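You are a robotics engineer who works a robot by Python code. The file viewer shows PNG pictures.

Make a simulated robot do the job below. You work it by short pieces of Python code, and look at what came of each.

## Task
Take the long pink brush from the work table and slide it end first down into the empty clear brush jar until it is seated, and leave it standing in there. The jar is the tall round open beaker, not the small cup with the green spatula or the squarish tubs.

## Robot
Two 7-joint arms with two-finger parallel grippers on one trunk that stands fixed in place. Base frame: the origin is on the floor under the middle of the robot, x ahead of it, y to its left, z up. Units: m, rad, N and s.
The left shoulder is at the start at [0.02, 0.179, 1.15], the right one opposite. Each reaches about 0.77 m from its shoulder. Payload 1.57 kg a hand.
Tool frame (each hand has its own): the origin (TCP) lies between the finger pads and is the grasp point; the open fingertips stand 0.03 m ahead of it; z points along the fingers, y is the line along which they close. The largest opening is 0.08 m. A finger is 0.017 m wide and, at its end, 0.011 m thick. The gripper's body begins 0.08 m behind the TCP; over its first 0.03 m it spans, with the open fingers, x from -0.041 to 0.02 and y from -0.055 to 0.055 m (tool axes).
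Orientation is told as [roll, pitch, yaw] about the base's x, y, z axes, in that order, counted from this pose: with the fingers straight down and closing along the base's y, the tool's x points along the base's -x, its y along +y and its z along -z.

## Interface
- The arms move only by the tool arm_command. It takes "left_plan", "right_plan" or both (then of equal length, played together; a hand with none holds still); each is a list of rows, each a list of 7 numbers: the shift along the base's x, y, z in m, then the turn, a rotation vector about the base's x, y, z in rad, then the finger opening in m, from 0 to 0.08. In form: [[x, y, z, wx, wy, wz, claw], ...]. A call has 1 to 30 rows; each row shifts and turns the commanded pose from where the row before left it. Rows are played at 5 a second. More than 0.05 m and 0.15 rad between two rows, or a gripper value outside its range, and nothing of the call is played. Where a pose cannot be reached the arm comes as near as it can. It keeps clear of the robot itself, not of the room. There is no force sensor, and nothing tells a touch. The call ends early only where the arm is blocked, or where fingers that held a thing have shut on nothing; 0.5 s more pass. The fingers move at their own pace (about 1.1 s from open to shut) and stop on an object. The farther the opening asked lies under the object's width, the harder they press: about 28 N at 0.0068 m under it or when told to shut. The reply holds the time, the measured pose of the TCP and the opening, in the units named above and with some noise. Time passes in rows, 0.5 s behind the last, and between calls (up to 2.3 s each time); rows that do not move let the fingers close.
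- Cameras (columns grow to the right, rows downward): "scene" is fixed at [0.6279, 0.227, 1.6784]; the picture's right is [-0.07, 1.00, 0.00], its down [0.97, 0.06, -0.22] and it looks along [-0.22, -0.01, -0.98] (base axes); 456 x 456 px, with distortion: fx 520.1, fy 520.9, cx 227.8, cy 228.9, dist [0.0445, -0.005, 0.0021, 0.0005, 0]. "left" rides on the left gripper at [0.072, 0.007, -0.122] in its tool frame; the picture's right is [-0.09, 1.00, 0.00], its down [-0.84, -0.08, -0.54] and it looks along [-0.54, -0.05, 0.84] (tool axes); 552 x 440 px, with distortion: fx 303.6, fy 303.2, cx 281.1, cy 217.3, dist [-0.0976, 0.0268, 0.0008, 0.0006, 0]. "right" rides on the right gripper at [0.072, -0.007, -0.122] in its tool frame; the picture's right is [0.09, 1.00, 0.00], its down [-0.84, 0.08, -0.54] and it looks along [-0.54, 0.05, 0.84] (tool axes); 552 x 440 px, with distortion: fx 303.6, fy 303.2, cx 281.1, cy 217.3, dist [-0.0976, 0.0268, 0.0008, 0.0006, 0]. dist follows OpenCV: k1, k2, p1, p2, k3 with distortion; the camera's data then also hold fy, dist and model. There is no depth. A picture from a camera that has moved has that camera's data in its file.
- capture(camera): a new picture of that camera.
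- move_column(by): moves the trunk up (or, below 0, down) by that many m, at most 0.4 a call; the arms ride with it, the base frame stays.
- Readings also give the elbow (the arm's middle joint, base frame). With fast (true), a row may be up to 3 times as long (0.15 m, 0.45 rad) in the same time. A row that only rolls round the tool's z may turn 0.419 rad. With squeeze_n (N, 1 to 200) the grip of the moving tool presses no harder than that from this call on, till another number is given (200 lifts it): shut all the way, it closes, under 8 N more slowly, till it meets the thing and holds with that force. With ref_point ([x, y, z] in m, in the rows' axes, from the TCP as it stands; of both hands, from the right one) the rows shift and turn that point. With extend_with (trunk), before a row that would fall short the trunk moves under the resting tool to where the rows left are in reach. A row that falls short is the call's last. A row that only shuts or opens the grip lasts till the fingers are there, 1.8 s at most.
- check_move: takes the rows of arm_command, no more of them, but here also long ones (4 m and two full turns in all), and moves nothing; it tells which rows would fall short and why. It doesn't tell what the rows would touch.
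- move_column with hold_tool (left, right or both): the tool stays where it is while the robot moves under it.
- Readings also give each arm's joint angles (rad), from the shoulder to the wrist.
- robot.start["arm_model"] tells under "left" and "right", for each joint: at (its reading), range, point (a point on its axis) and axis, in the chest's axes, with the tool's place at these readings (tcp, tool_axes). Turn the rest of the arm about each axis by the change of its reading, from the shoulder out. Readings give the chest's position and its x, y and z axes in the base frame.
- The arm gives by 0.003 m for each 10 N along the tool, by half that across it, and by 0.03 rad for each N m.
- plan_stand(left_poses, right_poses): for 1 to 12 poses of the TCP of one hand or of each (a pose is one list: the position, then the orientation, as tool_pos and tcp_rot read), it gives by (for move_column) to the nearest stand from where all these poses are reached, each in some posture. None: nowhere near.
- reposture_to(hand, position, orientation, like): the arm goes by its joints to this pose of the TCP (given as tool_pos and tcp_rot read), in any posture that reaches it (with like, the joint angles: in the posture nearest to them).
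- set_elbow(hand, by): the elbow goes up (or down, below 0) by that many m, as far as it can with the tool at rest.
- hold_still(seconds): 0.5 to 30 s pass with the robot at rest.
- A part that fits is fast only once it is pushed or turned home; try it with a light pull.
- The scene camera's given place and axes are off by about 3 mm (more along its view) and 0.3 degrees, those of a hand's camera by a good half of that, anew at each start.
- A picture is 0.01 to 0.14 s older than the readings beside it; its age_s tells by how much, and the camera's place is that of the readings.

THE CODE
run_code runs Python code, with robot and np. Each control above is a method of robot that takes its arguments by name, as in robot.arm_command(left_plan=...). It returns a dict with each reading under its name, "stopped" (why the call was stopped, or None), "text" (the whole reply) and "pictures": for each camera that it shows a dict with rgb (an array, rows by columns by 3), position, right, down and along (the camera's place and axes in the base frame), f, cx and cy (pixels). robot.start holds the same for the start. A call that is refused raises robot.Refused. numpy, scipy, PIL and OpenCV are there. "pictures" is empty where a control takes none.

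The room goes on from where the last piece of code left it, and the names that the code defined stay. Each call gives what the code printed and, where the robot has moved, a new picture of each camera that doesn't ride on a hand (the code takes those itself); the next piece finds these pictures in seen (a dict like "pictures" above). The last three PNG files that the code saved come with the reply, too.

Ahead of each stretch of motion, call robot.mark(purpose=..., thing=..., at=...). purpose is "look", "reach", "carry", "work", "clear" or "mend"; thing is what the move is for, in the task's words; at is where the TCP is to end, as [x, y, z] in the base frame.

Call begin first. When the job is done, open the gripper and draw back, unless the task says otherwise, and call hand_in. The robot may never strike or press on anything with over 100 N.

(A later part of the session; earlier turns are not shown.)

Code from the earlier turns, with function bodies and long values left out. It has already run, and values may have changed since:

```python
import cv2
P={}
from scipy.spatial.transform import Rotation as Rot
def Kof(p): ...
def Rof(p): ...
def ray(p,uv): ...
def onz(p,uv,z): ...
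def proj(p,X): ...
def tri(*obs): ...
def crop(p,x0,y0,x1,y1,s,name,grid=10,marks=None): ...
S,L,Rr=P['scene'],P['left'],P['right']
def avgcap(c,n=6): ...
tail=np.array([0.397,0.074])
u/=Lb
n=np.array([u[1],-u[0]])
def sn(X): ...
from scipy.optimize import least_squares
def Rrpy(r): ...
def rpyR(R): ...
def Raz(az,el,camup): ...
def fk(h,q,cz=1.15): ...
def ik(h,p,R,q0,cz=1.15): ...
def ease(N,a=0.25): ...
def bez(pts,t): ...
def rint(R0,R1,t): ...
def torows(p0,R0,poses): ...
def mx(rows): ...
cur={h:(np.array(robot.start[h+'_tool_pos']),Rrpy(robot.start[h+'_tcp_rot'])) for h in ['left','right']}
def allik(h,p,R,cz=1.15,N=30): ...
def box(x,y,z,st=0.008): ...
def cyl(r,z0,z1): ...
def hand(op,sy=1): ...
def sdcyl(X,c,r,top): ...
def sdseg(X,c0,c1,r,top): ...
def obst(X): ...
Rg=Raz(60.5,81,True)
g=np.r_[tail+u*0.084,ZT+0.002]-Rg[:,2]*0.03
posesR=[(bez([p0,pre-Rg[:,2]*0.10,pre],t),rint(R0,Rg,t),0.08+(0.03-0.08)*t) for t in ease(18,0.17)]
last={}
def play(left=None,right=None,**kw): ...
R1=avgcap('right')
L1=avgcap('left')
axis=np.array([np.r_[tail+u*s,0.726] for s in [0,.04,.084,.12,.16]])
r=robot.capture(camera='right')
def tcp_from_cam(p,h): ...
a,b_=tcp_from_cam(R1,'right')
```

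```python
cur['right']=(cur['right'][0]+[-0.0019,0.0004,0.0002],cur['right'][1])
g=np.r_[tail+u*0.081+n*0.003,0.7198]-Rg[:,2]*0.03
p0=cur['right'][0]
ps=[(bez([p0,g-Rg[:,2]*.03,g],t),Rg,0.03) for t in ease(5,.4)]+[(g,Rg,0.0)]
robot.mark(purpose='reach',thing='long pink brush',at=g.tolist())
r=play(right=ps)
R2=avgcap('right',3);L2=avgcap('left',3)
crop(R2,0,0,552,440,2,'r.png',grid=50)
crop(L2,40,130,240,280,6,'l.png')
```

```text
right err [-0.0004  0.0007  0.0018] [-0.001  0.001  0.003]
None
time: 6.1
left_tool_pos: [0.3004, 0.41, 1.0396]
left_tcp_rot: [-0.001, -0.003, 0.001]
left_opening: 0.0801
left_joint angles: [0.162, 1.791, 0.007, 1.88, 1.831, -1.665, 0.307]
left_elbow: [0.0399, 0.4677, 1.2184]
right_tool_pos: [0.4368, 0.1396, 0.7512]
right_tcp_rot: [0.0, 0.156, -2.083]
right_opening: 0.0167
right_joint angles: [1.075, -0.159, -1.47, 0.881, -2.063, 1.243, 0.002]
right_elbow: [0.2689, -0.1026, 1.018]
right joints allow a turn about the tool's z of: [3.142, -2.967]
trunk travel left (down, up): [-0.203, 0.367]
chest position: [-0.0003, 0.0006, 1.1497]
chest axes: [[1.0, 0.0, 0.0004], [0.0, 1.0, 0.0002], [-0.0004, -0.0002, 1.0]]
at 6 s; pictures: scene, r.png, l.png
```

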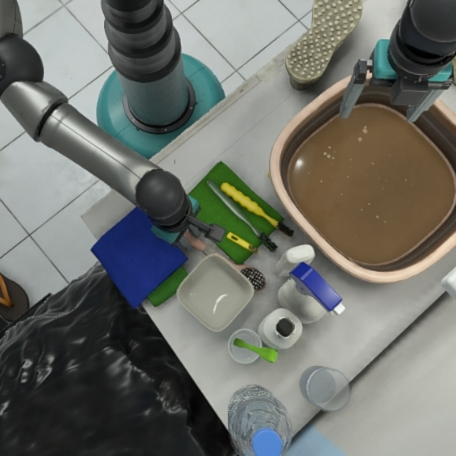

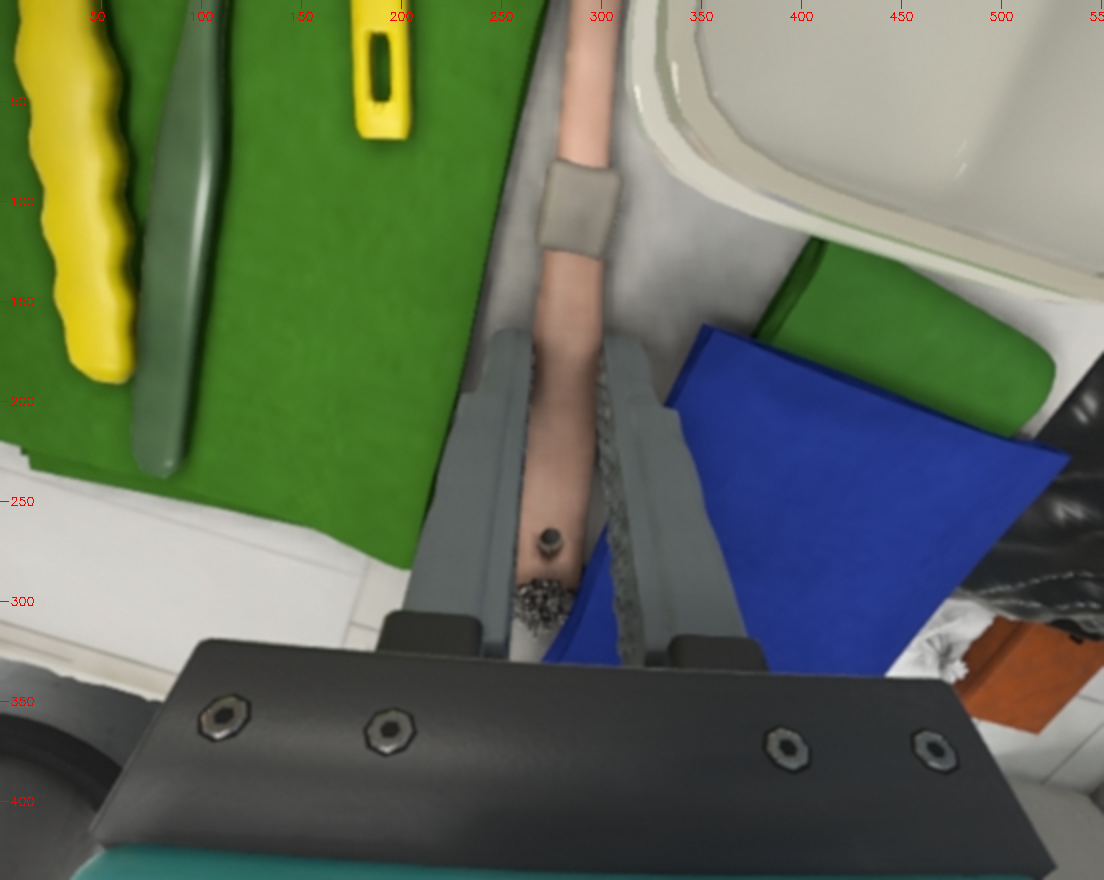

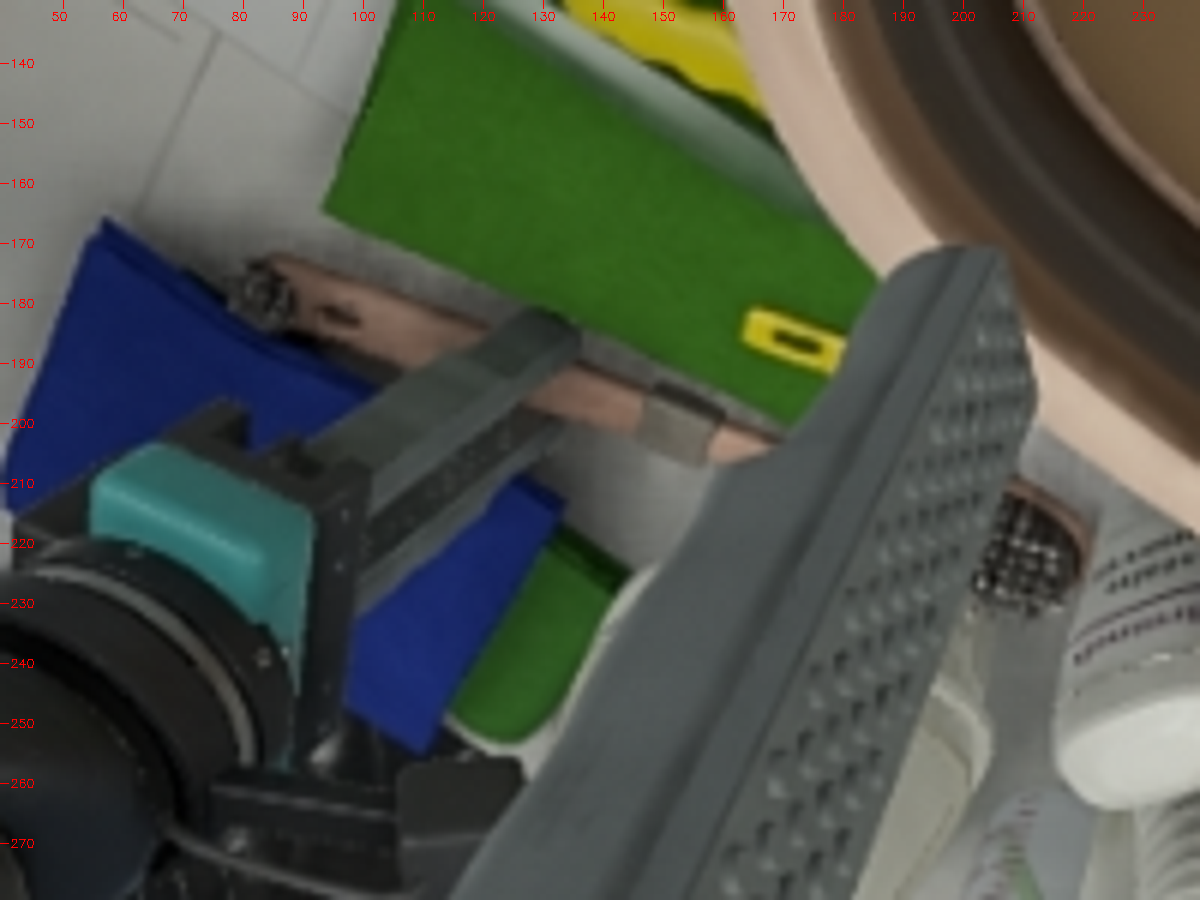

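```python
n3=np.r_[n,0];u3=np.r_[u,0];Z=np.array([0,0,1.])
up=g+Z*0.085-n3*0.02
ps=[(bez([g,g+Z*.012-n3*.001,g+Z*.035-n3*.02,up],t),Rg,0.0) for t in ease(8,.4)]
print([sn(p+Rg[:,2]*.03).tolist() for p,_,_ in ps])
robot.mark(purpose='carry',thing='long pink brush',at=up.tolist())
r=play(right=ps)
R3=avgcap('right',3);L3=avgcap('left',3);S3=avgcap('scene',3)
crop(R3,0,0,552,440,2,'r.png',grid=50)
crop(L3,0,130,240,330,5,'l.png')
crop(S3,145,195,305,315,7,'s.png')
```

```text
[[0.081, 0.0028, 0.721], [0.081, 0.0018, 0.7251], [0.081, -0.0016, 0.7336], [0.081, -0.0074, 0.748], [0.081, -0.013, 0.7674], [0.081, -0.0161, 0.7866], [0.081, -0.0169, 0.8], [0.081, -0.017, 0.8048]]
right err [ 0.0014 -0.0014 -0.0001] [-0.001 -0.     0.001]
None
time: 8.0
left_tool_pos: [0.3008, 0.4101, 1.0394]
left_tcp_rot: [-0.001, -0.001, 0.001]
left_opening: 0.0801
left_joint angles: [0.162, 1.792, 0.009, 1.88, 1.833, -1.665, 0.307]
left_elbow: [0.0399, 0.4677, 1.2184]
right_tool_pos: [0.4212, 0.1474, 0.8343]
right_tcp_rot: [0.001, 0.156, -2.085]
right_opening: 0.0167
right_joint angles: [1.178, -0.096, -1.391, 1.164, -2.042, 1.452, 0.162]
right_elbow: [0.2879, -0.1217, 1.0468]
right joints allow a turn about the tool's z of: [2.967, -3.142]
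trunk travel left (down, up): [-0.203, 0.367]
chest position: [0.0001, 0.0008, 1.1497]
chest axes: [[1.0, 0.0, 0.0], [0.0, 1.0, 0.0], [0.0, 0.0, 1.0]]
at 8 s; pictures: scene, r.png, l.png, s.png
```

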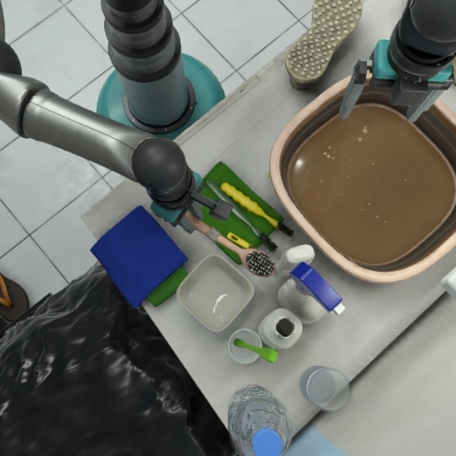

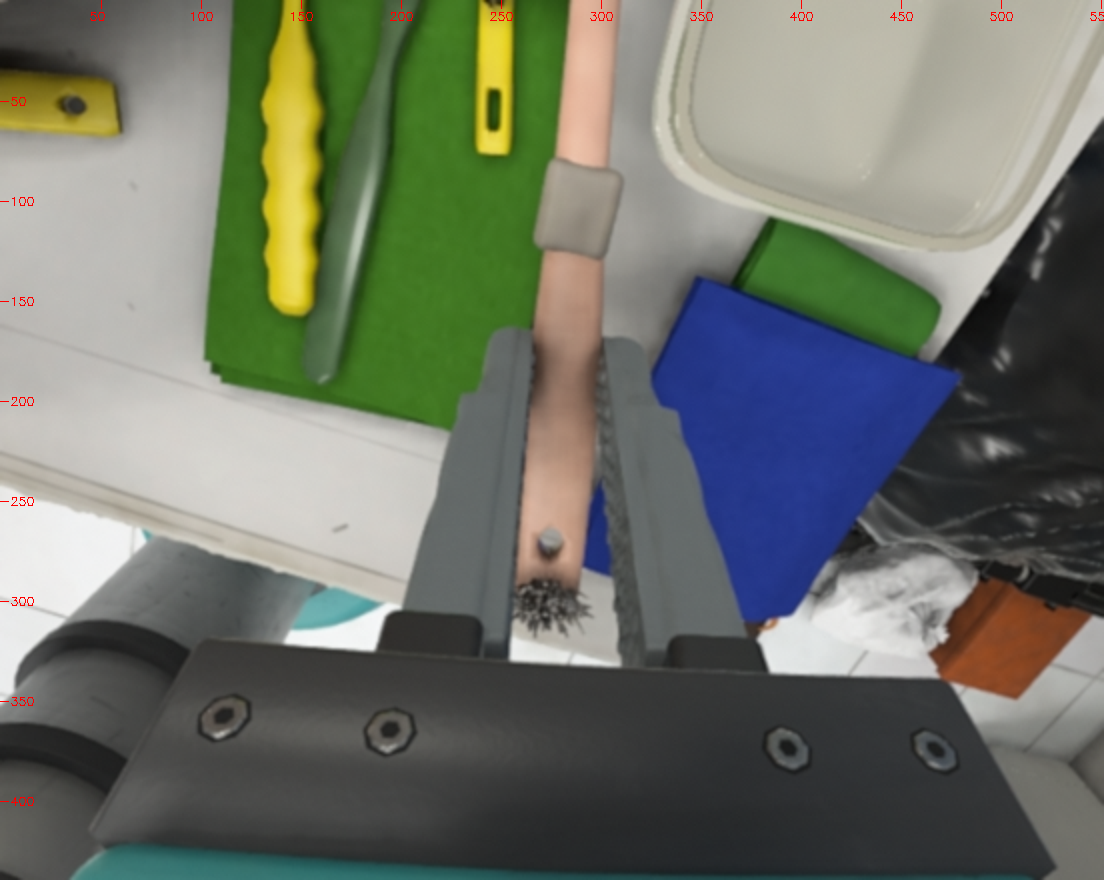

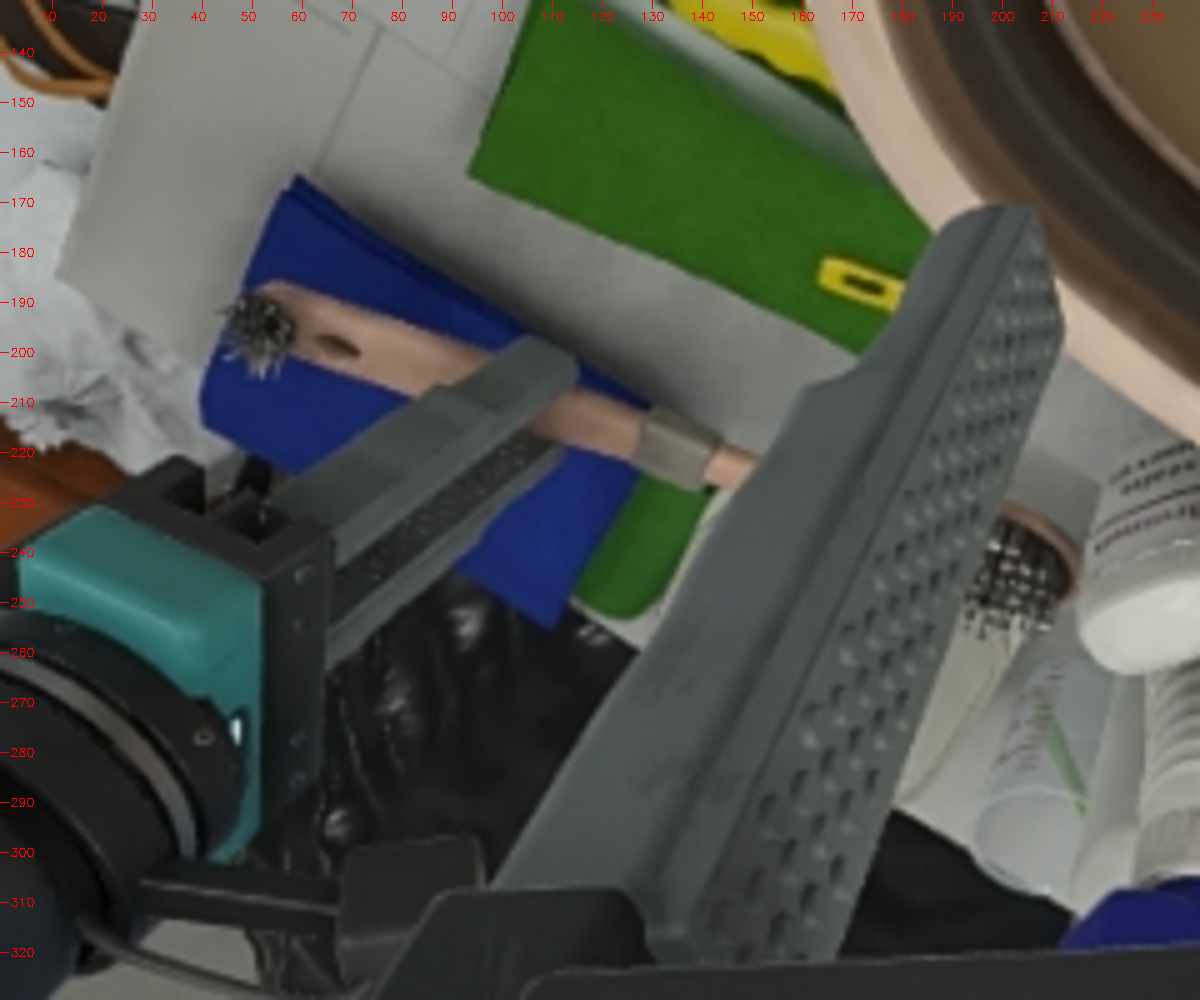

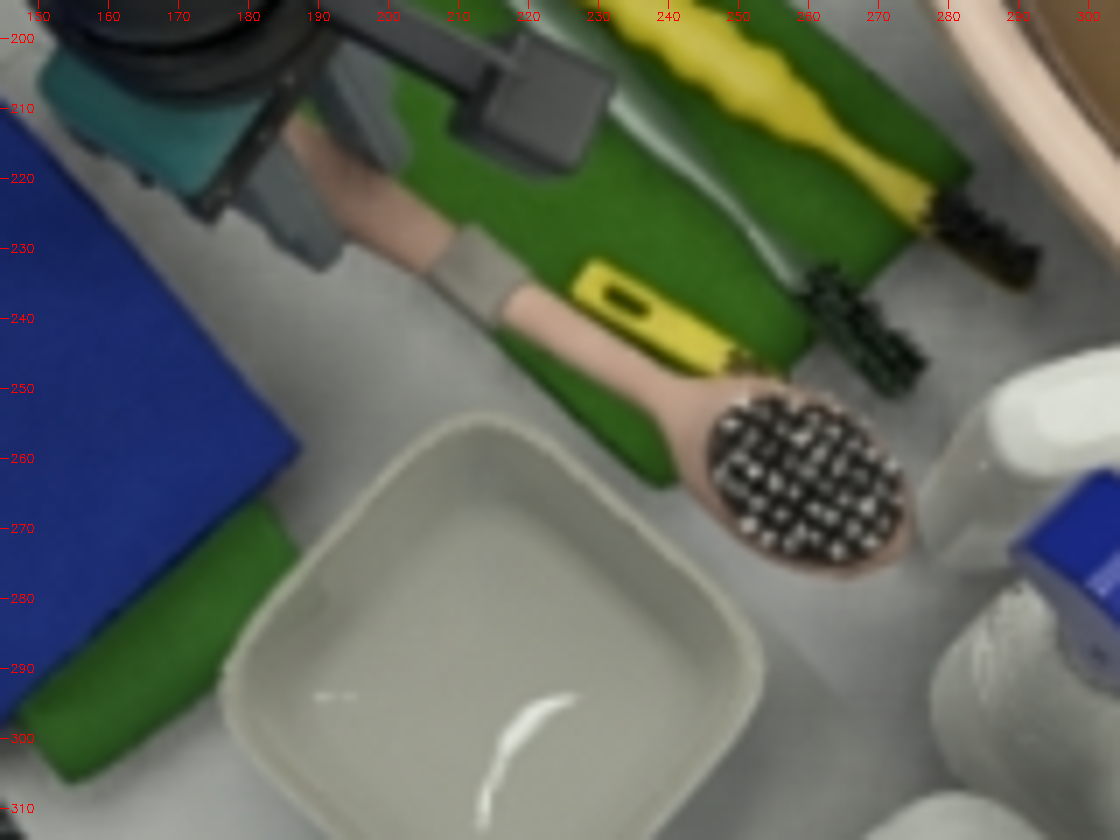

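```python
# brush frame (x along to head, y = -n, z = bristle side) in the right tool frame
RB0=np.stack([u3,-n3,Z],1); oB0=np.r_[tail+n*0.003,0.7245]
gp=g+[0,0,0.0017]
RB_r=Rg.T@RB0; oB_r=Rg.T@(oB0-gp)
Rh=Raz(64,-3,True); H=np.array([0.455,0.135,0.965]); hp=H-Rh[:,2]*.027
p0,R0=cur['right']; G0=p0+R0[:,2]*.027
ps=[]
for t in ease(14,.25):
    R=rint(R0,Rh,t); G=bez([G0,G0+[0.005,-.015,.09],H],t); ps.append((G-R[:,2]*.027,R,0.0))
print(mx(torows(p0,R0,ps)))
print([sn(p+R@(oB_r+RB_r@[.246,0,0])).round(3).tolist() for p,R,_ in ps])
c=robot.check_move(right_plan=torows(p0,R0,ps))['text'];print(c)
if 'every row' in c:
    robot.mark(purpose='carry',thing='long pink brush',at=hp.tolist())
    r=play(right=ps)
    R4=avgcap('right',4);L4=avgcap('left',4);S4=avgcap('scene',4)
    crop(R4,0,0,552,440,2,'r.png',grid=50)
    crop(S4,100,160,240,280,8,'s.png')
```

```text
(14, np.float64(0.0154), np.float64(0.14))
[[0.246, -0.017, 0.814], [0.244, -0.016, 0.831], [0.241, -0.015, 0.859], [0.234, -0.013, 0.896], [0.225, -0.01, 0.934], [0.213, -0.008, 0.969], [0.198, -0.004, 1.003], [0.182, -0.001, 1.034], [0.164, 0.004, 1.062], [0.145, 0.008, 1.086], [0.125, 0.013, 1.107], [0.111, 0.016, 1.12], [0.102, 0.019, 1.127], [0.099, 0.019, 1.13]]
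every row is in reach
right err [ 0.0012 -0.0002 -0.0004] [ 0.002 -0.004 -0.004]
None
time: 11.2
left_tool_pos: [0.3008, 0.4102, 1.0394]
left_tcp_rot: [-0.001, -0.001, 0.001]
left_opening: 0.0801
left_joint angles: [0.162, 1.792, 0.007, 1.88, 1.831, -1.665, 0.307]
left_elbow: [0.0399, 0.4677, 1.2184]
right_tool_pos: [0.4444, 0.1106, 0.9632]
right_tcp_rot: [3.089, 1.515, 1.06]
right_opening: 0.0167
right_joint angles: [0.785, 0.55, -1.25, 1.77, -2.25, -0.061, 0.012]
right_elbow: [0.2117, -0.3093, 0.9717]
right joints allow a turn about the tool's z of: [3.491, -3.491]
trunk travel left (down, up): [-0.203, 0.367]
chest position: [0.0002, 0.0008, 1.1497]
chest axes: [[1.0, 0.0, -0.0001], [0.0, 1.0, 0.0], [0.0001, 0.0, 1.0]]
at 11 s; pictures: scene, r.png, s.png
```

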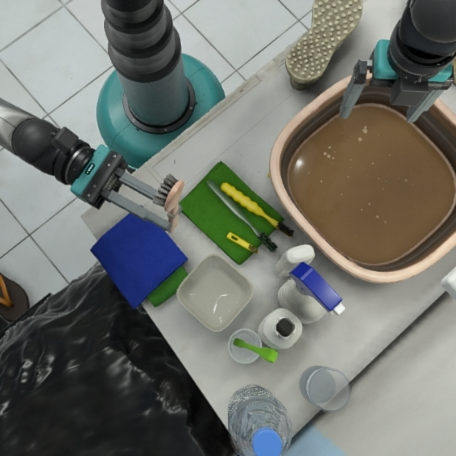

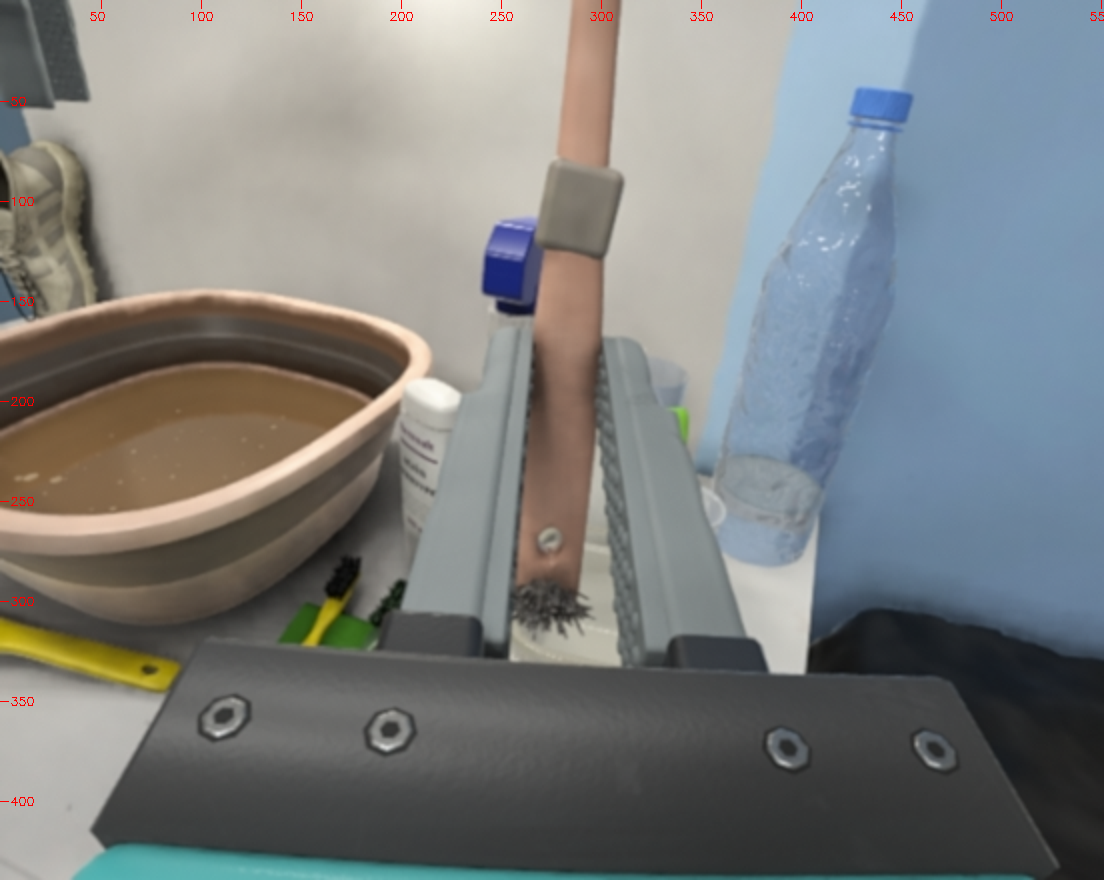

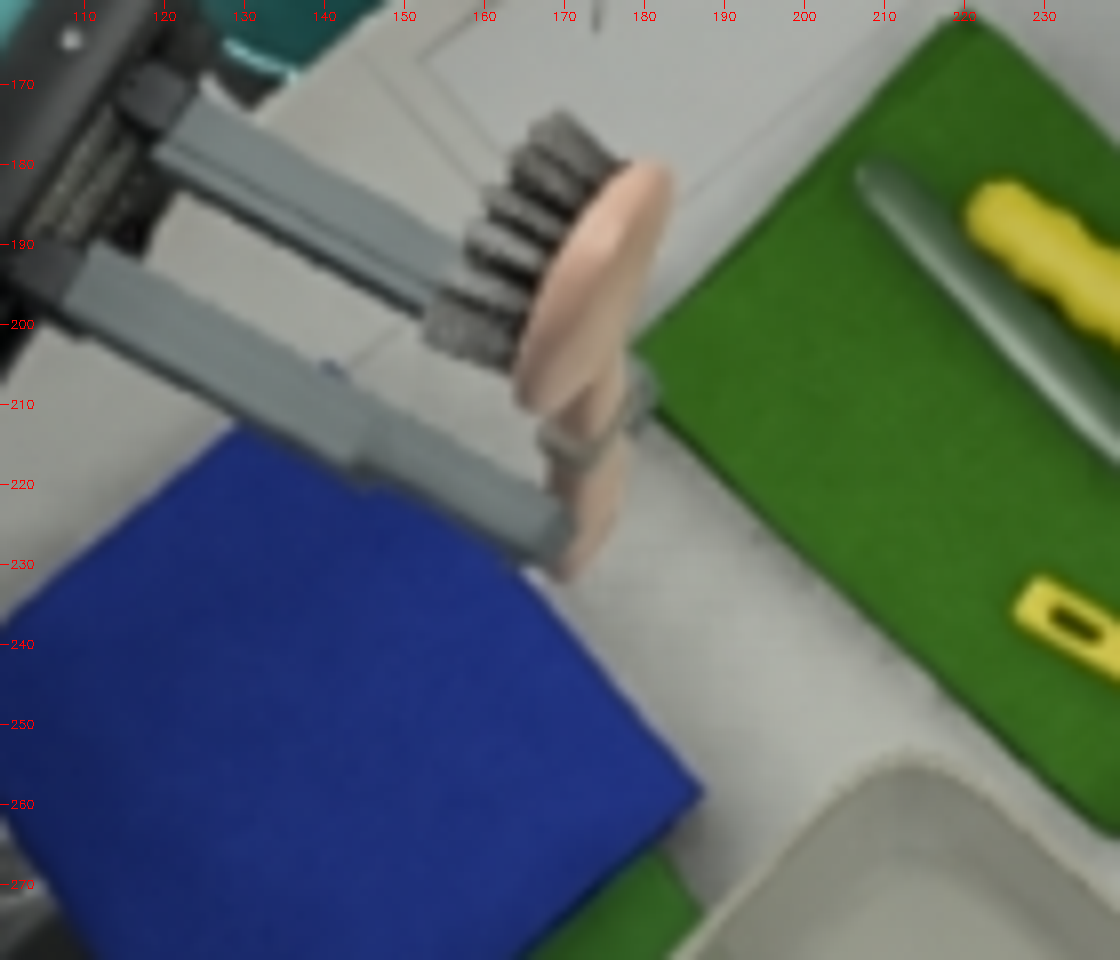

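```python
ZT=0.72
def hray(p,uv):
    o,d=ray(p,uv);return o[:2],d[:2]/np.linalg.norm(d[:2]),d[2]/np.linalg.norm(d[:2])
def x2(a,b):
    t=np.linalg.solve(np.stack([a[1],-b[1]],1),b[0]-a[0]);return a[0]+t[0]*a[1]
for a in [(312,424),(330,442),(344,455)]:
    print([x2(hray(S4,a),hray(R4,b_)).round(3).tolist() for b_ in [(395,2),(375,125),(358,205)]])
for uv in [(291,436),(320,409),(350,381),(375,357),(440,295)]: print('table edge',onz(S4,uv,ZT).round(3))
print('water cap',tri((S4,(266.5,442)),(R4,(441,45))))
print('spray top edge',tri((S4,(306.3,273.5)),(R4,(256,112))),tri((S4,(311,268)),(R4,(247.5,112))),tri((S4,(302.5,262)),(R4,(241,129))))
crop(R4,225,90,385,250,7,'r.png')
crop(S4,280,330,420,456,8,'s.png')
crop(L4,250,60,552,330,4,'l.png',grid=20)
```

```text
[[0.75, 0.385], [0.699, 0.32], [0.686, 0.303]]
[[0.761, 0.397], [0.705, 0.325], [0.69, 0.307]]
[[0.76, 0.397], [0.705, 0.325], [0.69, 0.307]]
table edge [0.768 0.345 0.72 ]
table edge [0.721 0.394 0.72 ]
table edge [0.671 0.445 0.72 ]
table edge [0.627 0.489 0.72 ]
table edge [0.509 0.606 0.72 ]
water cap (array([0.7283, 0.2747, 1.0562]), [array([-1.8,  1.4]), array([-2.2, -0.2])])
spray top edge (array([0.5223, 0.3286, 0.9623]), [array([-0.1,  0.2]), array([-0.2, -0.1])]) (array([0.5142, 0.3349, 0.9611]), [array([-0.2,  0.3]), array([-0.4, -0.1])]) (array([0.5037, 0.3252, 0.9441]), [array([-0.1,  0.2]), array([-0.3, -0.1])])
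at 11 s; pictures: r.png, s.png, l.png
```

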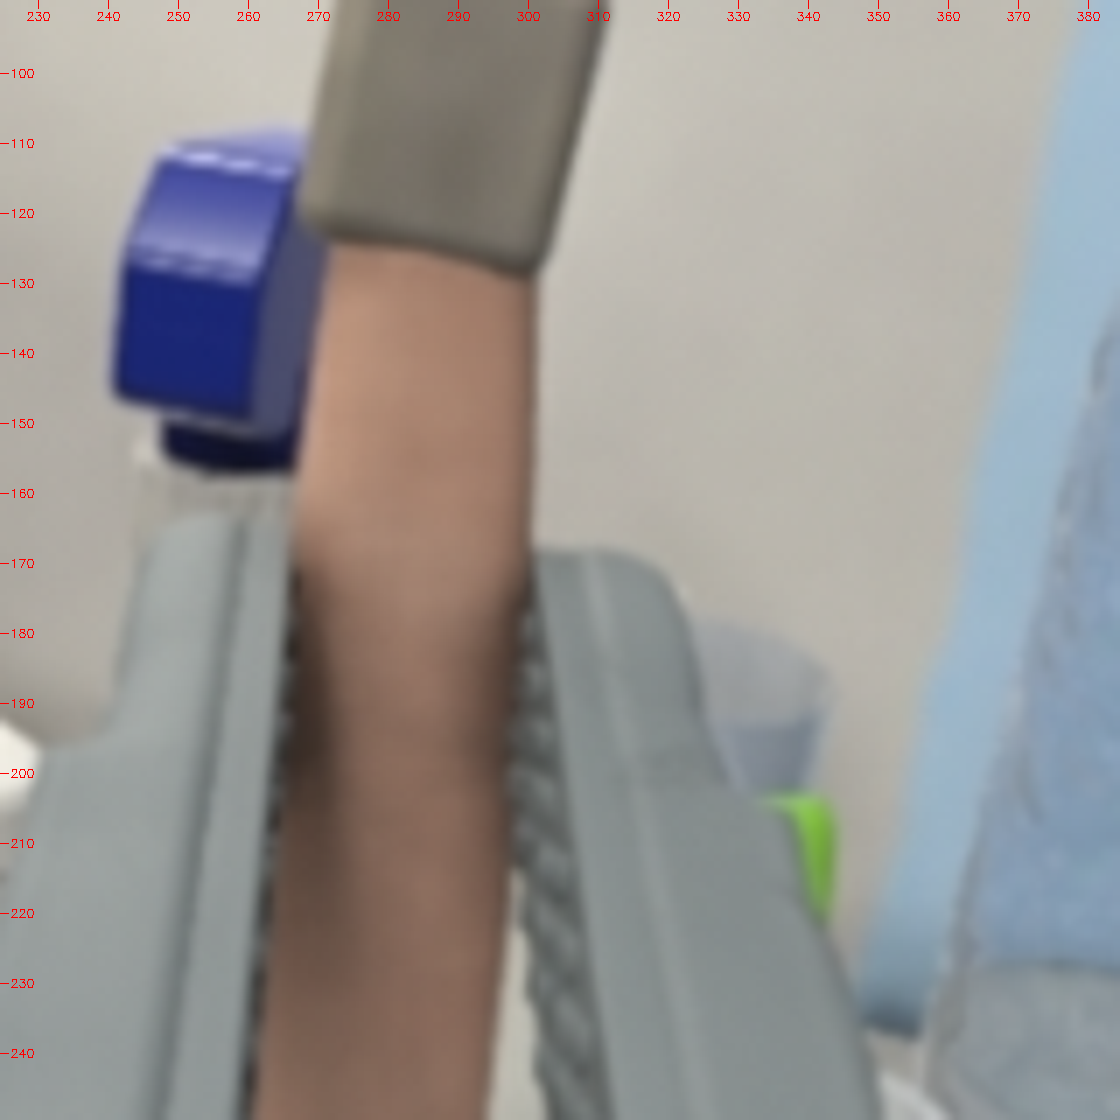

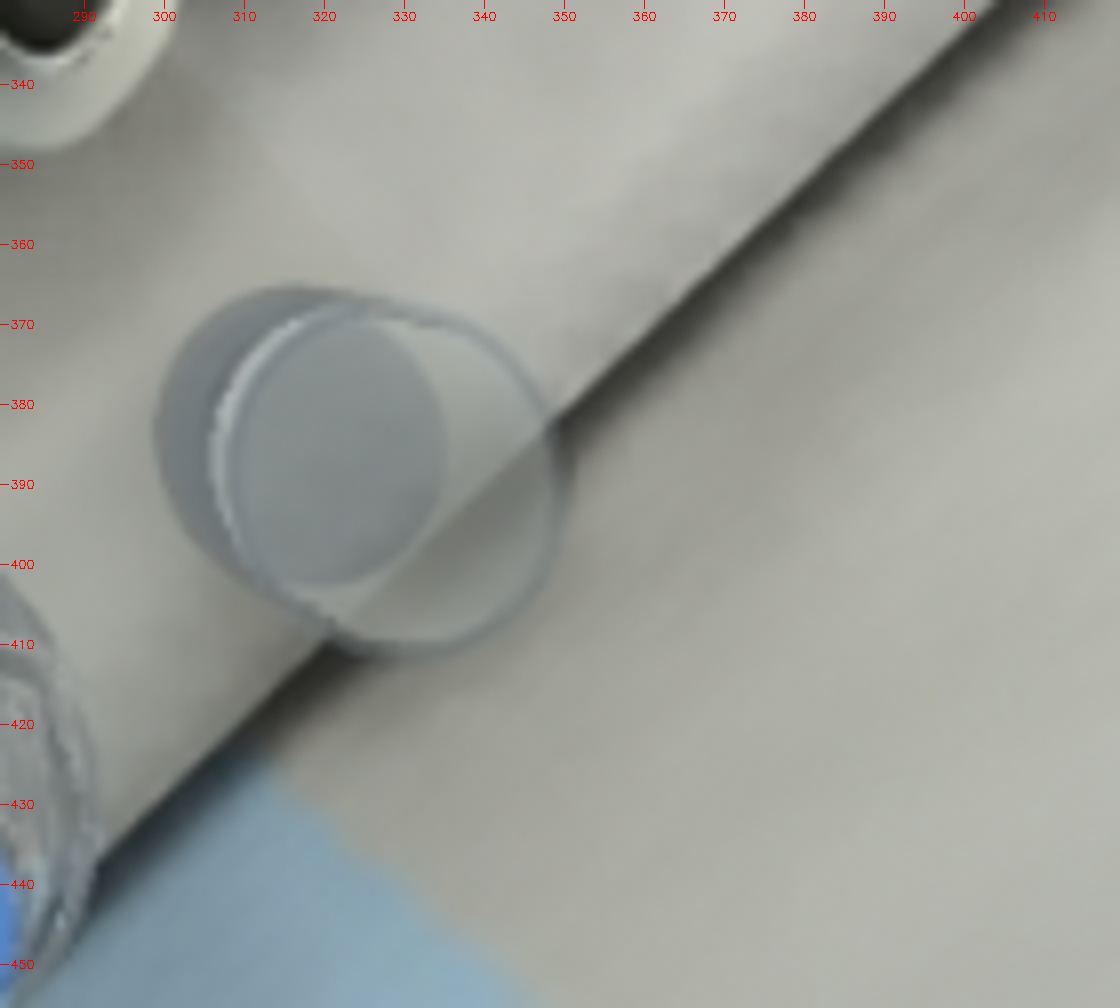

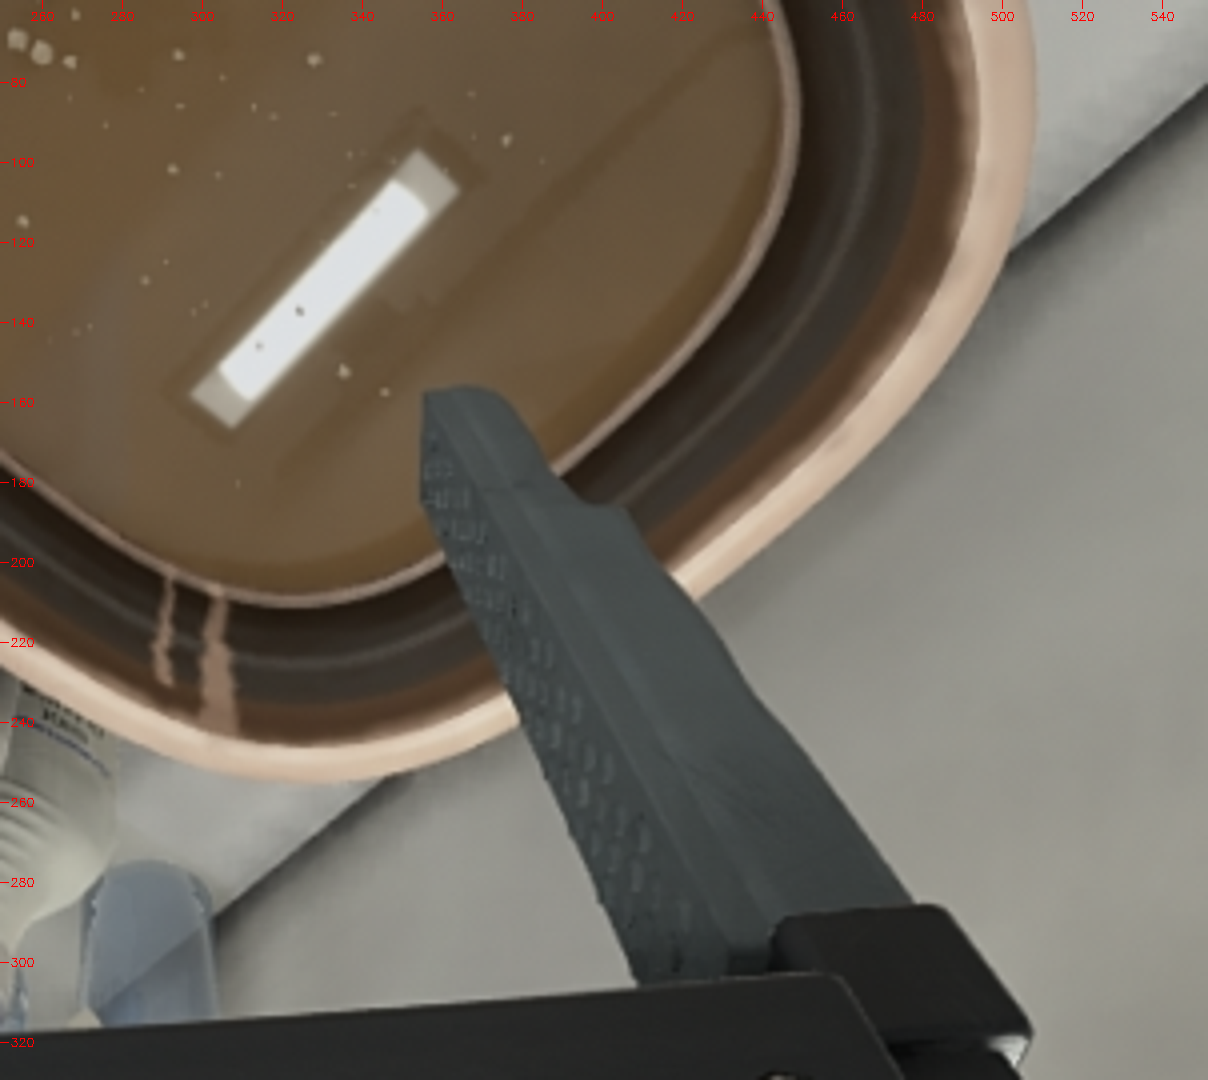

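```python
wn=np.array([.709,.705,0]);wn/=np.linalg.norm(wn)
def onwall(p,uv,d):
    o,r_=ray(p,uv);return o+r_*(d-o@wn)/(r_@wn)
def bl(p): a=p['rgb'].astype(float);return cv2.GaussianBlur(a[...,2]-a[...,0],(0,0),1)
bS,bR=bl(S4),bl(R4)
eS=[(300+np.max(np.where(bS[v,300:370]>12)[0])+.5,v) for v in range(427,456,4)]
eR=[(345+np.min(np.where(bR[v,345:420]>14)[0])-.5,v) for v in range(0,236,10)]
wt=np.array([-wn[1],wn[0],0])
for d in [0.79,0.80,0.81,0.82,0.83]:
    A=np.array([onwall(S4,x,d) for x in eS]);B=np.array([onwall(R4,x,d) for x in eR])[::-1]
    print(d,A[:,2].round(2),(A@wt-np.interp(A[:,2],B[:,2],B@wt)).round(3))
print('table edge d',onz(S4,(350,381),ZT)@wn,onz(L4,(305,287),ZT)@wn)
# jar fit
rimS=[(305.6,388),(328,367),(351.2,390),(331,412),(345,404.5),(312,402.5),(344,373.5),(311.5,373)]
botS=[(298.7,383),(316,365.3),(303.5,371),(304,396.5)]
rimR=[(325,178.7),(335,180.8),(343.3,186.5),(333,193)]
botL=[(285,274.5),(296,277.8),(276,277.5)]
def circ(c,r,z,N=360):
    t=np.linspace(0,2*np.pi,N);return np.stack([c[0]+r*np.cos(t),c[1]+r*np.sin(t),t*0+z],1)
def dcurve(p,C,pts):
    q=proj(p,C).astype(np.float32);return [cv2.pointPolygonTest(q.reshape(-1,1,2),(float(a),float(b)),True) for a,b in pts]
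def f(x):
    return np.r_[dcurve(S4,circ(x[:2],x[2],x[4]),rimS),dcurve(S4,circ(x[:2],x[3],ZT),botS),dcurve(R4,circ(x[:2],x[2],x[4]),rimR),dcurve(L4,circ(x[:2],x[3],ZT),botL)]
s=least_squares(f,[.681,.388,.034,.033,.83],diff_step=1e-3);print(s.x.round(4),s.fun.round(1))
# head model
pr,Rr_=tcp_from_cam(R4,'right')
def Bw(x): return pr+Rr_@(oB_r+RB_r@np.array(x,float))
mk=[Bw([.216+.03*np.cos(t),.02*np.sin(t),0]) for t in np.linspace(0,6.28,24)]+[Bw([.219+.022*np.cos(t),.017*np.sin(t),.018]) for t in np.linspace(0,6.28,24)]+[Bw([0,0,0]),Bw([.121,0,0])]
crop(S4,130,160,210,250,11,'s.png',marks=proj(S4,mk))
```

```text
0.79 [0.79 0.83 0.86 0.91 0.93 0.96 0.99 1.01] [0.003 0.003 0.002 0.003 0.003 0.002 0.004 0.004]
0.8 [0.74 0.78 0.82 0.86 0.89 0.93 0.96 0.98] [0.003 0.005 0.001 0.005 0.004 0.006 0.004 0.003]
0.81 [0.69 0.74 0.77 0.82 0.85 0.89 0.92 0.94] [0.003 0.005 0.005 0.006 0.006 0.006 0.007 0.004]
0.82 [0.64 0.69 0.73 0.78 0.81 0.85 0.88 0.9 ] [0.004 0.005 0.004 0.008 0.005 0.008 0.008 0.006]
0.83 [0.59 0.65 0.68 0.74 0.77 0.81 0.84 0.87] [0.006 0.006 0.005 0.009 0.008 0.008 0.01  0.007]
table edge d 0.7894702398047393 0.787752274820908
[0.6798 0.3872 0.034  0.0314 0.8283] [-0.8  0.9 -0.9  0.1  0.4  0.6 -0.2 -0.3 -0.2 -0.1  0.   0.1  0.8  0.
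 -0.5  0.5 -0.3  0.1  0.3]
at 11 s; pictures: s.png
```

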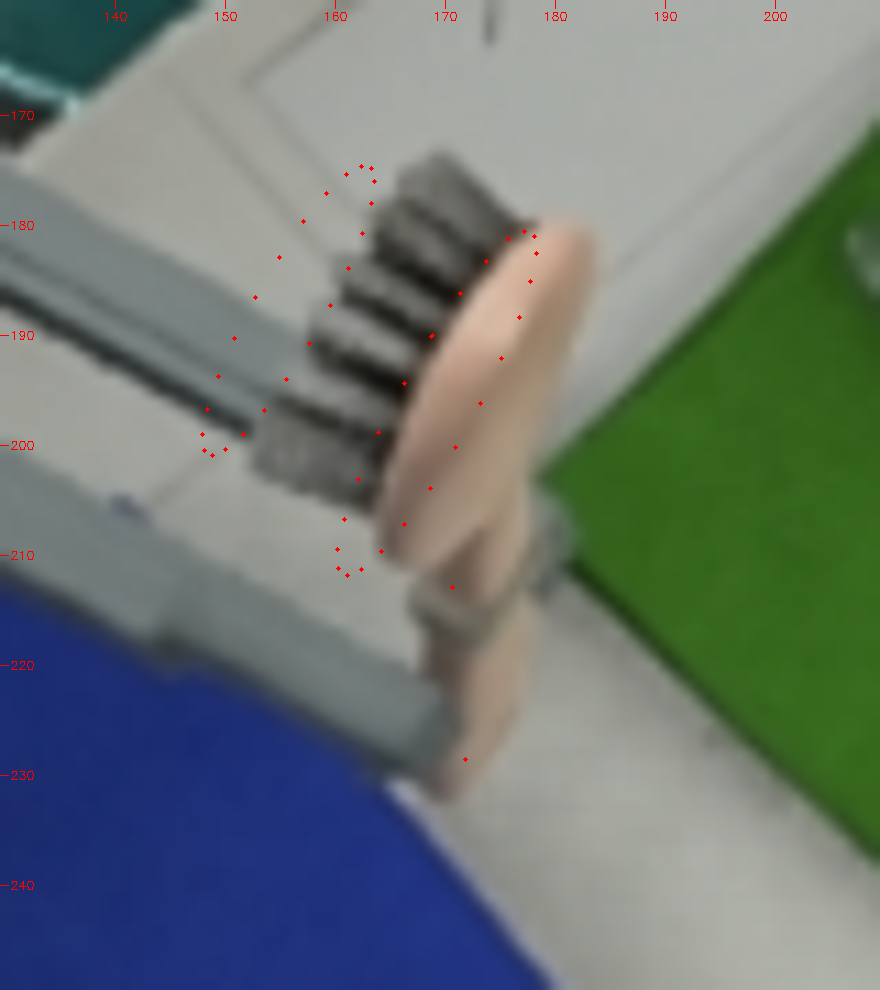

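```python
ZS=0.963; JC=np.array([.680,.3872])
sa,sb,nz=onz(S,(305,273),ZS)[:2],onz(S,(334,303),ZS)[:2],onz(S,(339,308),0.957)[:2];print(sa,sb,nz)
def obst(X):
    return dict(spray=min(sdseg(X,sa,sb,.013,ZS).min(),sdcyl(X,nz,.009,.959).min(),sdseg(X,(.508,.318),sa,.014,.95).min()),sbody=sdseg(X,(.53,.345),(.552,.36),.03,.86).min(),white=sdcyl(X,(.5945,.3086),.033,.893).min(),water=sdcyl(X,(.73,.277),.052,1.06).min(),basin=sdcyl(X,(.32,.47),.21,.845).min(),wall=0.795-(X@wn).max())
HP=hand(.038)
res=[]
for camup in [False,True]:
    for lean in [0,6,10,14,18]:
      best=[]
      for ld in ([130,140,150,160,175] if lean else [150]):
        e=np.array([np.cos(np.radians(ld)),np.sin(np.radians(ld)),0]);Q=Rot.from_rotvec(np.cross([0,0,1],e)*np.radians(lean)).as_matrix()
        G=np.r_[JC,.724]+e*min(.015,.02-.104*np.tan(np.radians(lean)))+Q[:,2]*.222
        for az in range(-30,25,5):
            for el in range(24,61,4):
                R=Q@Raz(az,el,camup);p=G-R[:,2]*.018+R[:,1]*(.007 if camup else -.007);w=p-R[:,2]*.21
                if np.linalg.norm(w[:2]-[.02,.179])>.545: continue
                o=obst(HP@R.T+p);c=min(min(v for k,v in o.items() if k!='wall'),o['wall']+.008)
                best.append((round(c,3),ld,az,el,round(o['spray'],3),round(o['wall'],3),w.round(3).tolist(),round(np.linalg.norm(w-[.02,.18,1.15]),3)))
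      best.sort(reverse=True)
      for b_ in best[:3]: print(camup,lean,*b_)
```

```text
[0.52158083 0.32680827] [0.55986186 0.36739094] [0.56559571 0.37549437]
False 0 0.024 150 20 52 0.024 0.019 [0.537, 0.34, 1.126] 0.542
False 0 0.024 150 15 52 0.024 0.018 [0.533, 0.352, 1.126] 0.542
False 0 0.024 150 10 52 0.025 0.016 [0.53, 0.363, 1.126] 0.543
False 6 0.04 175 5 60 0.041 0.032 [0.515, 0.375, 1.13] 0.532
False 6 0.04 175 0 60 0.04 0.032 [0.514, 0.385, 1.129] 0.535
False 6 0.038 175 -5 60 0.038 0.031 [0.514, 0.395, 1.129] 0.539
False 10 0.036 160 10 60 0.036 0.03 [0.5, 0.385, 1.121] 0.523
False 10 0.034 160 5 60 0.034 0.029 [0.498, 0.395, 1.12] 0.526
False 10 0.032 175 10 60 0.032 0.038 [0.496, 0.367, 1.118] 0.513
False 14 0.034 150 15 60 0.034 0.026 [0.491, 0.398, 1.113] 0.52
False 14 0.032 150 10 60 0.032 0.025 [0.488, 0.407, 1.111] 0.522
False 14 0.03 150 15 56 0.03 0.026 [0.48, 0.393, 1.102] 0.509
False 18 0.028 150 20 60 0.028 0.029 [0.478, 0.398, 1.102] 0.509
False 18 0.028 140 20 60 0.037 0.02 [0.488, 0.414, 1.107] 0.526
False 18 0.028 140 20 56 0.032 0.02 [0.478, 0.408, 1.097] 0.514
True 0 0.027 150 20 52 0.035 0.019 [0.537, 0.34, 1.126] 0.542
True 0 0.027 150 20 48 0.028 0.019 [0.526, 0.336, 1.115] 0.531
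True 0 0.026 150 15 52 0.035 0.018 [0.533, 0.352, 1.126] 0.542
True 6 0.037 175 20 60 0.037 0.036 [0.523, 0.346, 1.131] 0.53
True 6 0.037 175 15 60 0.037 0.035 [0.52, 0.355, 1.13] 0.53
True 6 0.037 175 10 60 0.037 0.033 [0.517, 0.365, 1.13] 0.531
True 10 0.033 150 20 60 0.033 0.026 [0.512, 0.378, 1.125] 0.531
True 10 0.032 150 15 60 0.033 0.024 [0.508, 0.388, 1.124] 0.531
True 10 0.031 160 20 60 0.031 0.032 [0.506, 0.367, 1.123] 0.522
True 14 0.028 150 5 60 0.028 0.024 [0.487, 0.417, 1.109] 0.525
True 14 0.028 140 20 60 0.031 0.02 [0.503, 0.402, 1.119] 0.533
True 14 0.027 150 20 60 0.027 0.028 [0.494, 0.388, 1.115] 0.519
True 18 0.027 140 15 60 0.027 0.019 [0.485, 0.424, 1.104] 0.527
True 18 0.026 140 20 60 0.026 0.02 [0.488, 0.414, 1.107] 0.526
True 18 0.026 140 10 60 0.029 0.018 [0.483, 0.433, 1.102] 0.53
at 11 s; pictures: none, as the robot has not moved
```

```python
RBw=Rr_@RB_r   # brush axes in base
EL=np.radians(58)
zt=-RBw[:,0]*np.sin(EL)-RBw[:,1]*np.cos(EL); yt=-RBw[:,2]
Rl=np.stack([np.cross(yt,zt),yt,zt],1)
Gc=Bw([.220,0,0.003])
gl=Gc-zt*.015; prel=gl-zt*.07
print(Gc,gl,prel,rpyR(Rl))
qs=np.array(last['left_joint angles'])
for q0 in [[1.2,1.0,-.8,2.0,1.5,-1.6,.6],[1.5,1.1,-1.0,2.0,1.5,-1.5,.6],[1.3,1.25,-.7,2.0,1.7,-1.5,.6]]:
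    q,e1,e2=ik('left',prel,Rl,np.array(q0));q,e1,e2=ik('left',prel,Rl,q)
    print(q.round(2),e1,e2,fk('left',q)[2][[3,5]].round(3).tolist())
    print([fk('left',qs+(q-qs)*t)[0].round(3).tolist() for t in np.linspace(0,1,9)])
    e=np.array([np.cos(np.radians(172)),np.sin(np.radians(172)),0]);Q=Rot.from_rotvec(np.cross([0,0,1],e)*np.radians(6)).as_matrix()
    Rj=Q@Raz(3,58,False);J=np.r_[JC,.724]+e*.009+Q[:,2]*.22-Rj[:,2]*.015-Rj[:,1]*.007
    a,A=prel,Rl
    for b_,B in [(gl,Rl),(J+[-.07,-.07,.2],Rj),(J+Q[:,2]*.13,Rj),(J,Rj)]:
        for t in np.linspace(0,1,8)[1:]: q,e1,e2=ik('left',a+(b_-a)*t,rint(A,B,t),q)
        a,A=b_,B; print('   ',q.round(2),round(e1,4),round(e2,4),fk('left',q)[2][[3,5]].round(3).tolist())
print(obst(HP@Rj.T+J))
```

```text
[0.46208836 0.14592414 1.10365141] [0.4555017  0.15063697 1.11627698] [0.42476398 0.17263019 1.17519634] [-0.12306672 -0.55837058 -0.3917029 ]
[ 1.52  0.89 -0.74  1.88  1.58 -1.8   0.53] 1.5249092516187482e-08 1.0607627846657598e-07 [[0.219, 0.393, 1.161], [0.333, 0.239, 1.352]]
[[0.301, 0.41, 1.04], [0.311, 0.401, 1.037], [0.327, 0.384, 1.036], [0.348, 0.359, 1.042], [0.37, 0.329, 1.055], [0.392, 0.294, 1.076], [0.409, 0.255, 1.104], [0.421, 0.214, 1.138], [0.425, 0.173, 1.175]]
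    [ 1.39  0.86 -0.81  1.89  1.45 -1.67  0.52] 0.0 0.0 [[0.227, 0.386, 1.132], [0.363, 0.217, 1.293]]
    [ 1.55  0.84 -0.89  1.35  1.1  -1.61  0.41] 0.0 0.0 [[0.232, 0.381, 1.163], [0.44, 0.311, 1.32]]
    [ 1.49  0.76 -0.9   0.91  1.09 -1.34  0.08] 0.0 0.0001 [[0.247, 0.364, 1.149], [0.497, 0.383, 1.25]]
    [ 1.24  0.74 -0.92  0.88  1.08 -1.06  0.08] 0.0 0.0 [[0.243, 0.36, 1.092], [0.51, 0.381, 1.12]]
[ 1.67  0.97 -0.95  1.88  1.67 -1.68  0.52] 1.2790814759545749e-08 9.205011319067677e-08 [[0.202, 0.406, 1.184], [0.333, 0.239, 1.352]]
[[0.301, 0.41, 1.04], [0.311, 0.4, 1.037], [0.328, 0.382, 1.036], [0.349, 0.357, 1.042], [0.372, 0.326, 1.056], [0.393, 0.29, 1.077], [0.41, 0.251, 1.106], [0.421, 0.211, 1.139], [0.425, 0.173, 1.175]]
    [ 1.54  0.93 -1.02  1.89  1.53 -1.54  0.53] 0.0 0.0 [[0.214, 0.398, 1.159], [0.363, 0.217, 1.293]]
    [ 1.66  0.89 -1.09  1.35  1.21 -1.52  0.45] 0.0 0.0 [[0.222, 0.389, 1.182], [0.44, 0.311, 1.32]]
    [ 1.57  0.8  -1.11  0.91  1.22 -1.27  0.11] 0.0 0.0001 [[0.241, 0.37, 1.163], [0.497, 0.383, 1.25]]
    [ 1.32  0.78 -1.13  0.88  1.21 -1.    0.11] 0.0 0.0 [[0.241, 0.366, 1.106], [0.51, 0.381, 1.12]]
[ 1.58  0.92 -0.82  1.88  1.62 -1.75  0.53] 2.0301253968322456e-08 1.4312102529470398e-07 [[0.212, 0.399, 1.17], [0.333, 0.239, 1.352]]
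[[0.301, 0.41, 1.04], [0.311, 0.401, 1.037], [0.327, 0.383, 1.037], [0.348, 0.359, 1.042], [0.371, 0.328, 1.055], [0.392, 0.293, 1.076], [0.409, 0.254, 1.105], [0.421, 0.213, 1.138], [0.425, 0.173, 1.175]]
    [ 1.45  0.89 -0.89  1.89  1.48 -1.61  0.52] 0.0 0.0 [[0.221, 0.391, 1.143], [0.363, 0.217, 1.293]]
    [ 1.59  0.86 -0.97  1.35  1.14 -1.57  0.42] 0.0 0.0 [[0.228, 0.384, 1.17], [0.44, 0.311, 1.32]]
    [ 1.52  0.78 -0.98  0.91  1.14 -1.31  0.09] 0.0 0.0001 [[0.245, 0.367, 1.154], [0.497, 0.383, 1.25]]
    [ 1.27  0.76 -1.    0.88  1.13 -1.04  0.09] 0.0 0.0 [[0.242, 0.362, 1.097], [0.51, 0.381, 1.12]]
{'spray': np.float64(0.038465679117547016), 'sbody': np.float64(0.09512323239483383), 'white': np.float64(0.050426517275035665), 'water': np.float64(0.046024615522362984), 'basin': np.float64(0.1365430712579595), 'wall': np.float64(0.029106308576772877)}
at 11 s; pictures: none, as the robot has not moved
```

```python
prel=gl-zt*.085+yt*.015
q=np.array([1.67,.97,-.95,1.88,1.67,-1.68,.52])
for k in range(2): q,e1,e2=ik('left',prel,Rl,q)
HPo=hand(.08);BP=np.array([Bw([s,y,z]) for s in np.linspace(0,.246,20) for y in (-.02,0,.02) for z in (-.008,.018)])
print(q.round(2),[round(np.linalg.norm((HPo@R.T+p)[:,None]-BP[None],axis=2).min(),3) for p,R,_ in [fk('left',qs+(q-qs)*t) for t in np.linspace(.5,1,9)]])
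robot.mark(purpose='reach',thing='long pink brush',at=gl.tolist())
r=robot.reposture_to(hand='left',position=prel.tolist(),orientation=rpyR(Rl).tolist(),like=q.tolist())
print(r['text']);last.update(r);cur['left']=(prel,Rl)
L5=avgcap('left',4);S5=avgcap('scene',4);R5=avgcap('right',2)
crop(L5,0,0,552,440,2,'l.png',grid=50,marks=proj(L5,mk))
a,b_=tcp_from_cam(L5,'left');print(a-prel,Rot.from_matrix(b_@Rl.T).as_rotvec())
```

```text
[ 1.69  0.99 -0.94  1.83  1.69 -1.71  0.47] [np.float64(0.131), np.float64(0.111), np.float64(0.091), np.float64(0.071), np.float64(0.052), np.float64(0.037), np.float64(0.028), np.float64(0.029), np.float64(0.039)]
time: 14.8
left_tool_pos: [0.4267, 0.1916, 1.1862]
left_tcp_rot: [-0.129, -0.557, -0.39]
left_opening: 0.0801
left_joint angles: [1.782, 1.021, -1.065, 1.826, 1.737, -1.642, 0.456]
left_elbow: [0.187, 0.4142, 1.1992]
right_tool_pos: [0.4445, 0.1106, 0.9633]
right_tcp_rot: [3.091, 1.516, 1.061]
right_opening: 0.0167
right_joint angles: [0.789, 0.55, -1.251, 1.77, -2.222, -0.059, -0.014]
right_elbow: [0.2117, -0.3093, 0.9717]
trunk travel left (down, up): [-0.203, 0.367]
chest position: [0.0003, 0.0007, 1.1496]
chest axes: [[1.0, 0.0, -0.0002], [0.0, 1.0, 0.0001], [0.0002, -0.0001, 1.0]]
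[ 8.24675933e-04 -1.05071803e-04  2.60788770e-05] [-0.00457872  0.00212015 -0.00306231]
at 15 s; pictures: scene, l.png
```

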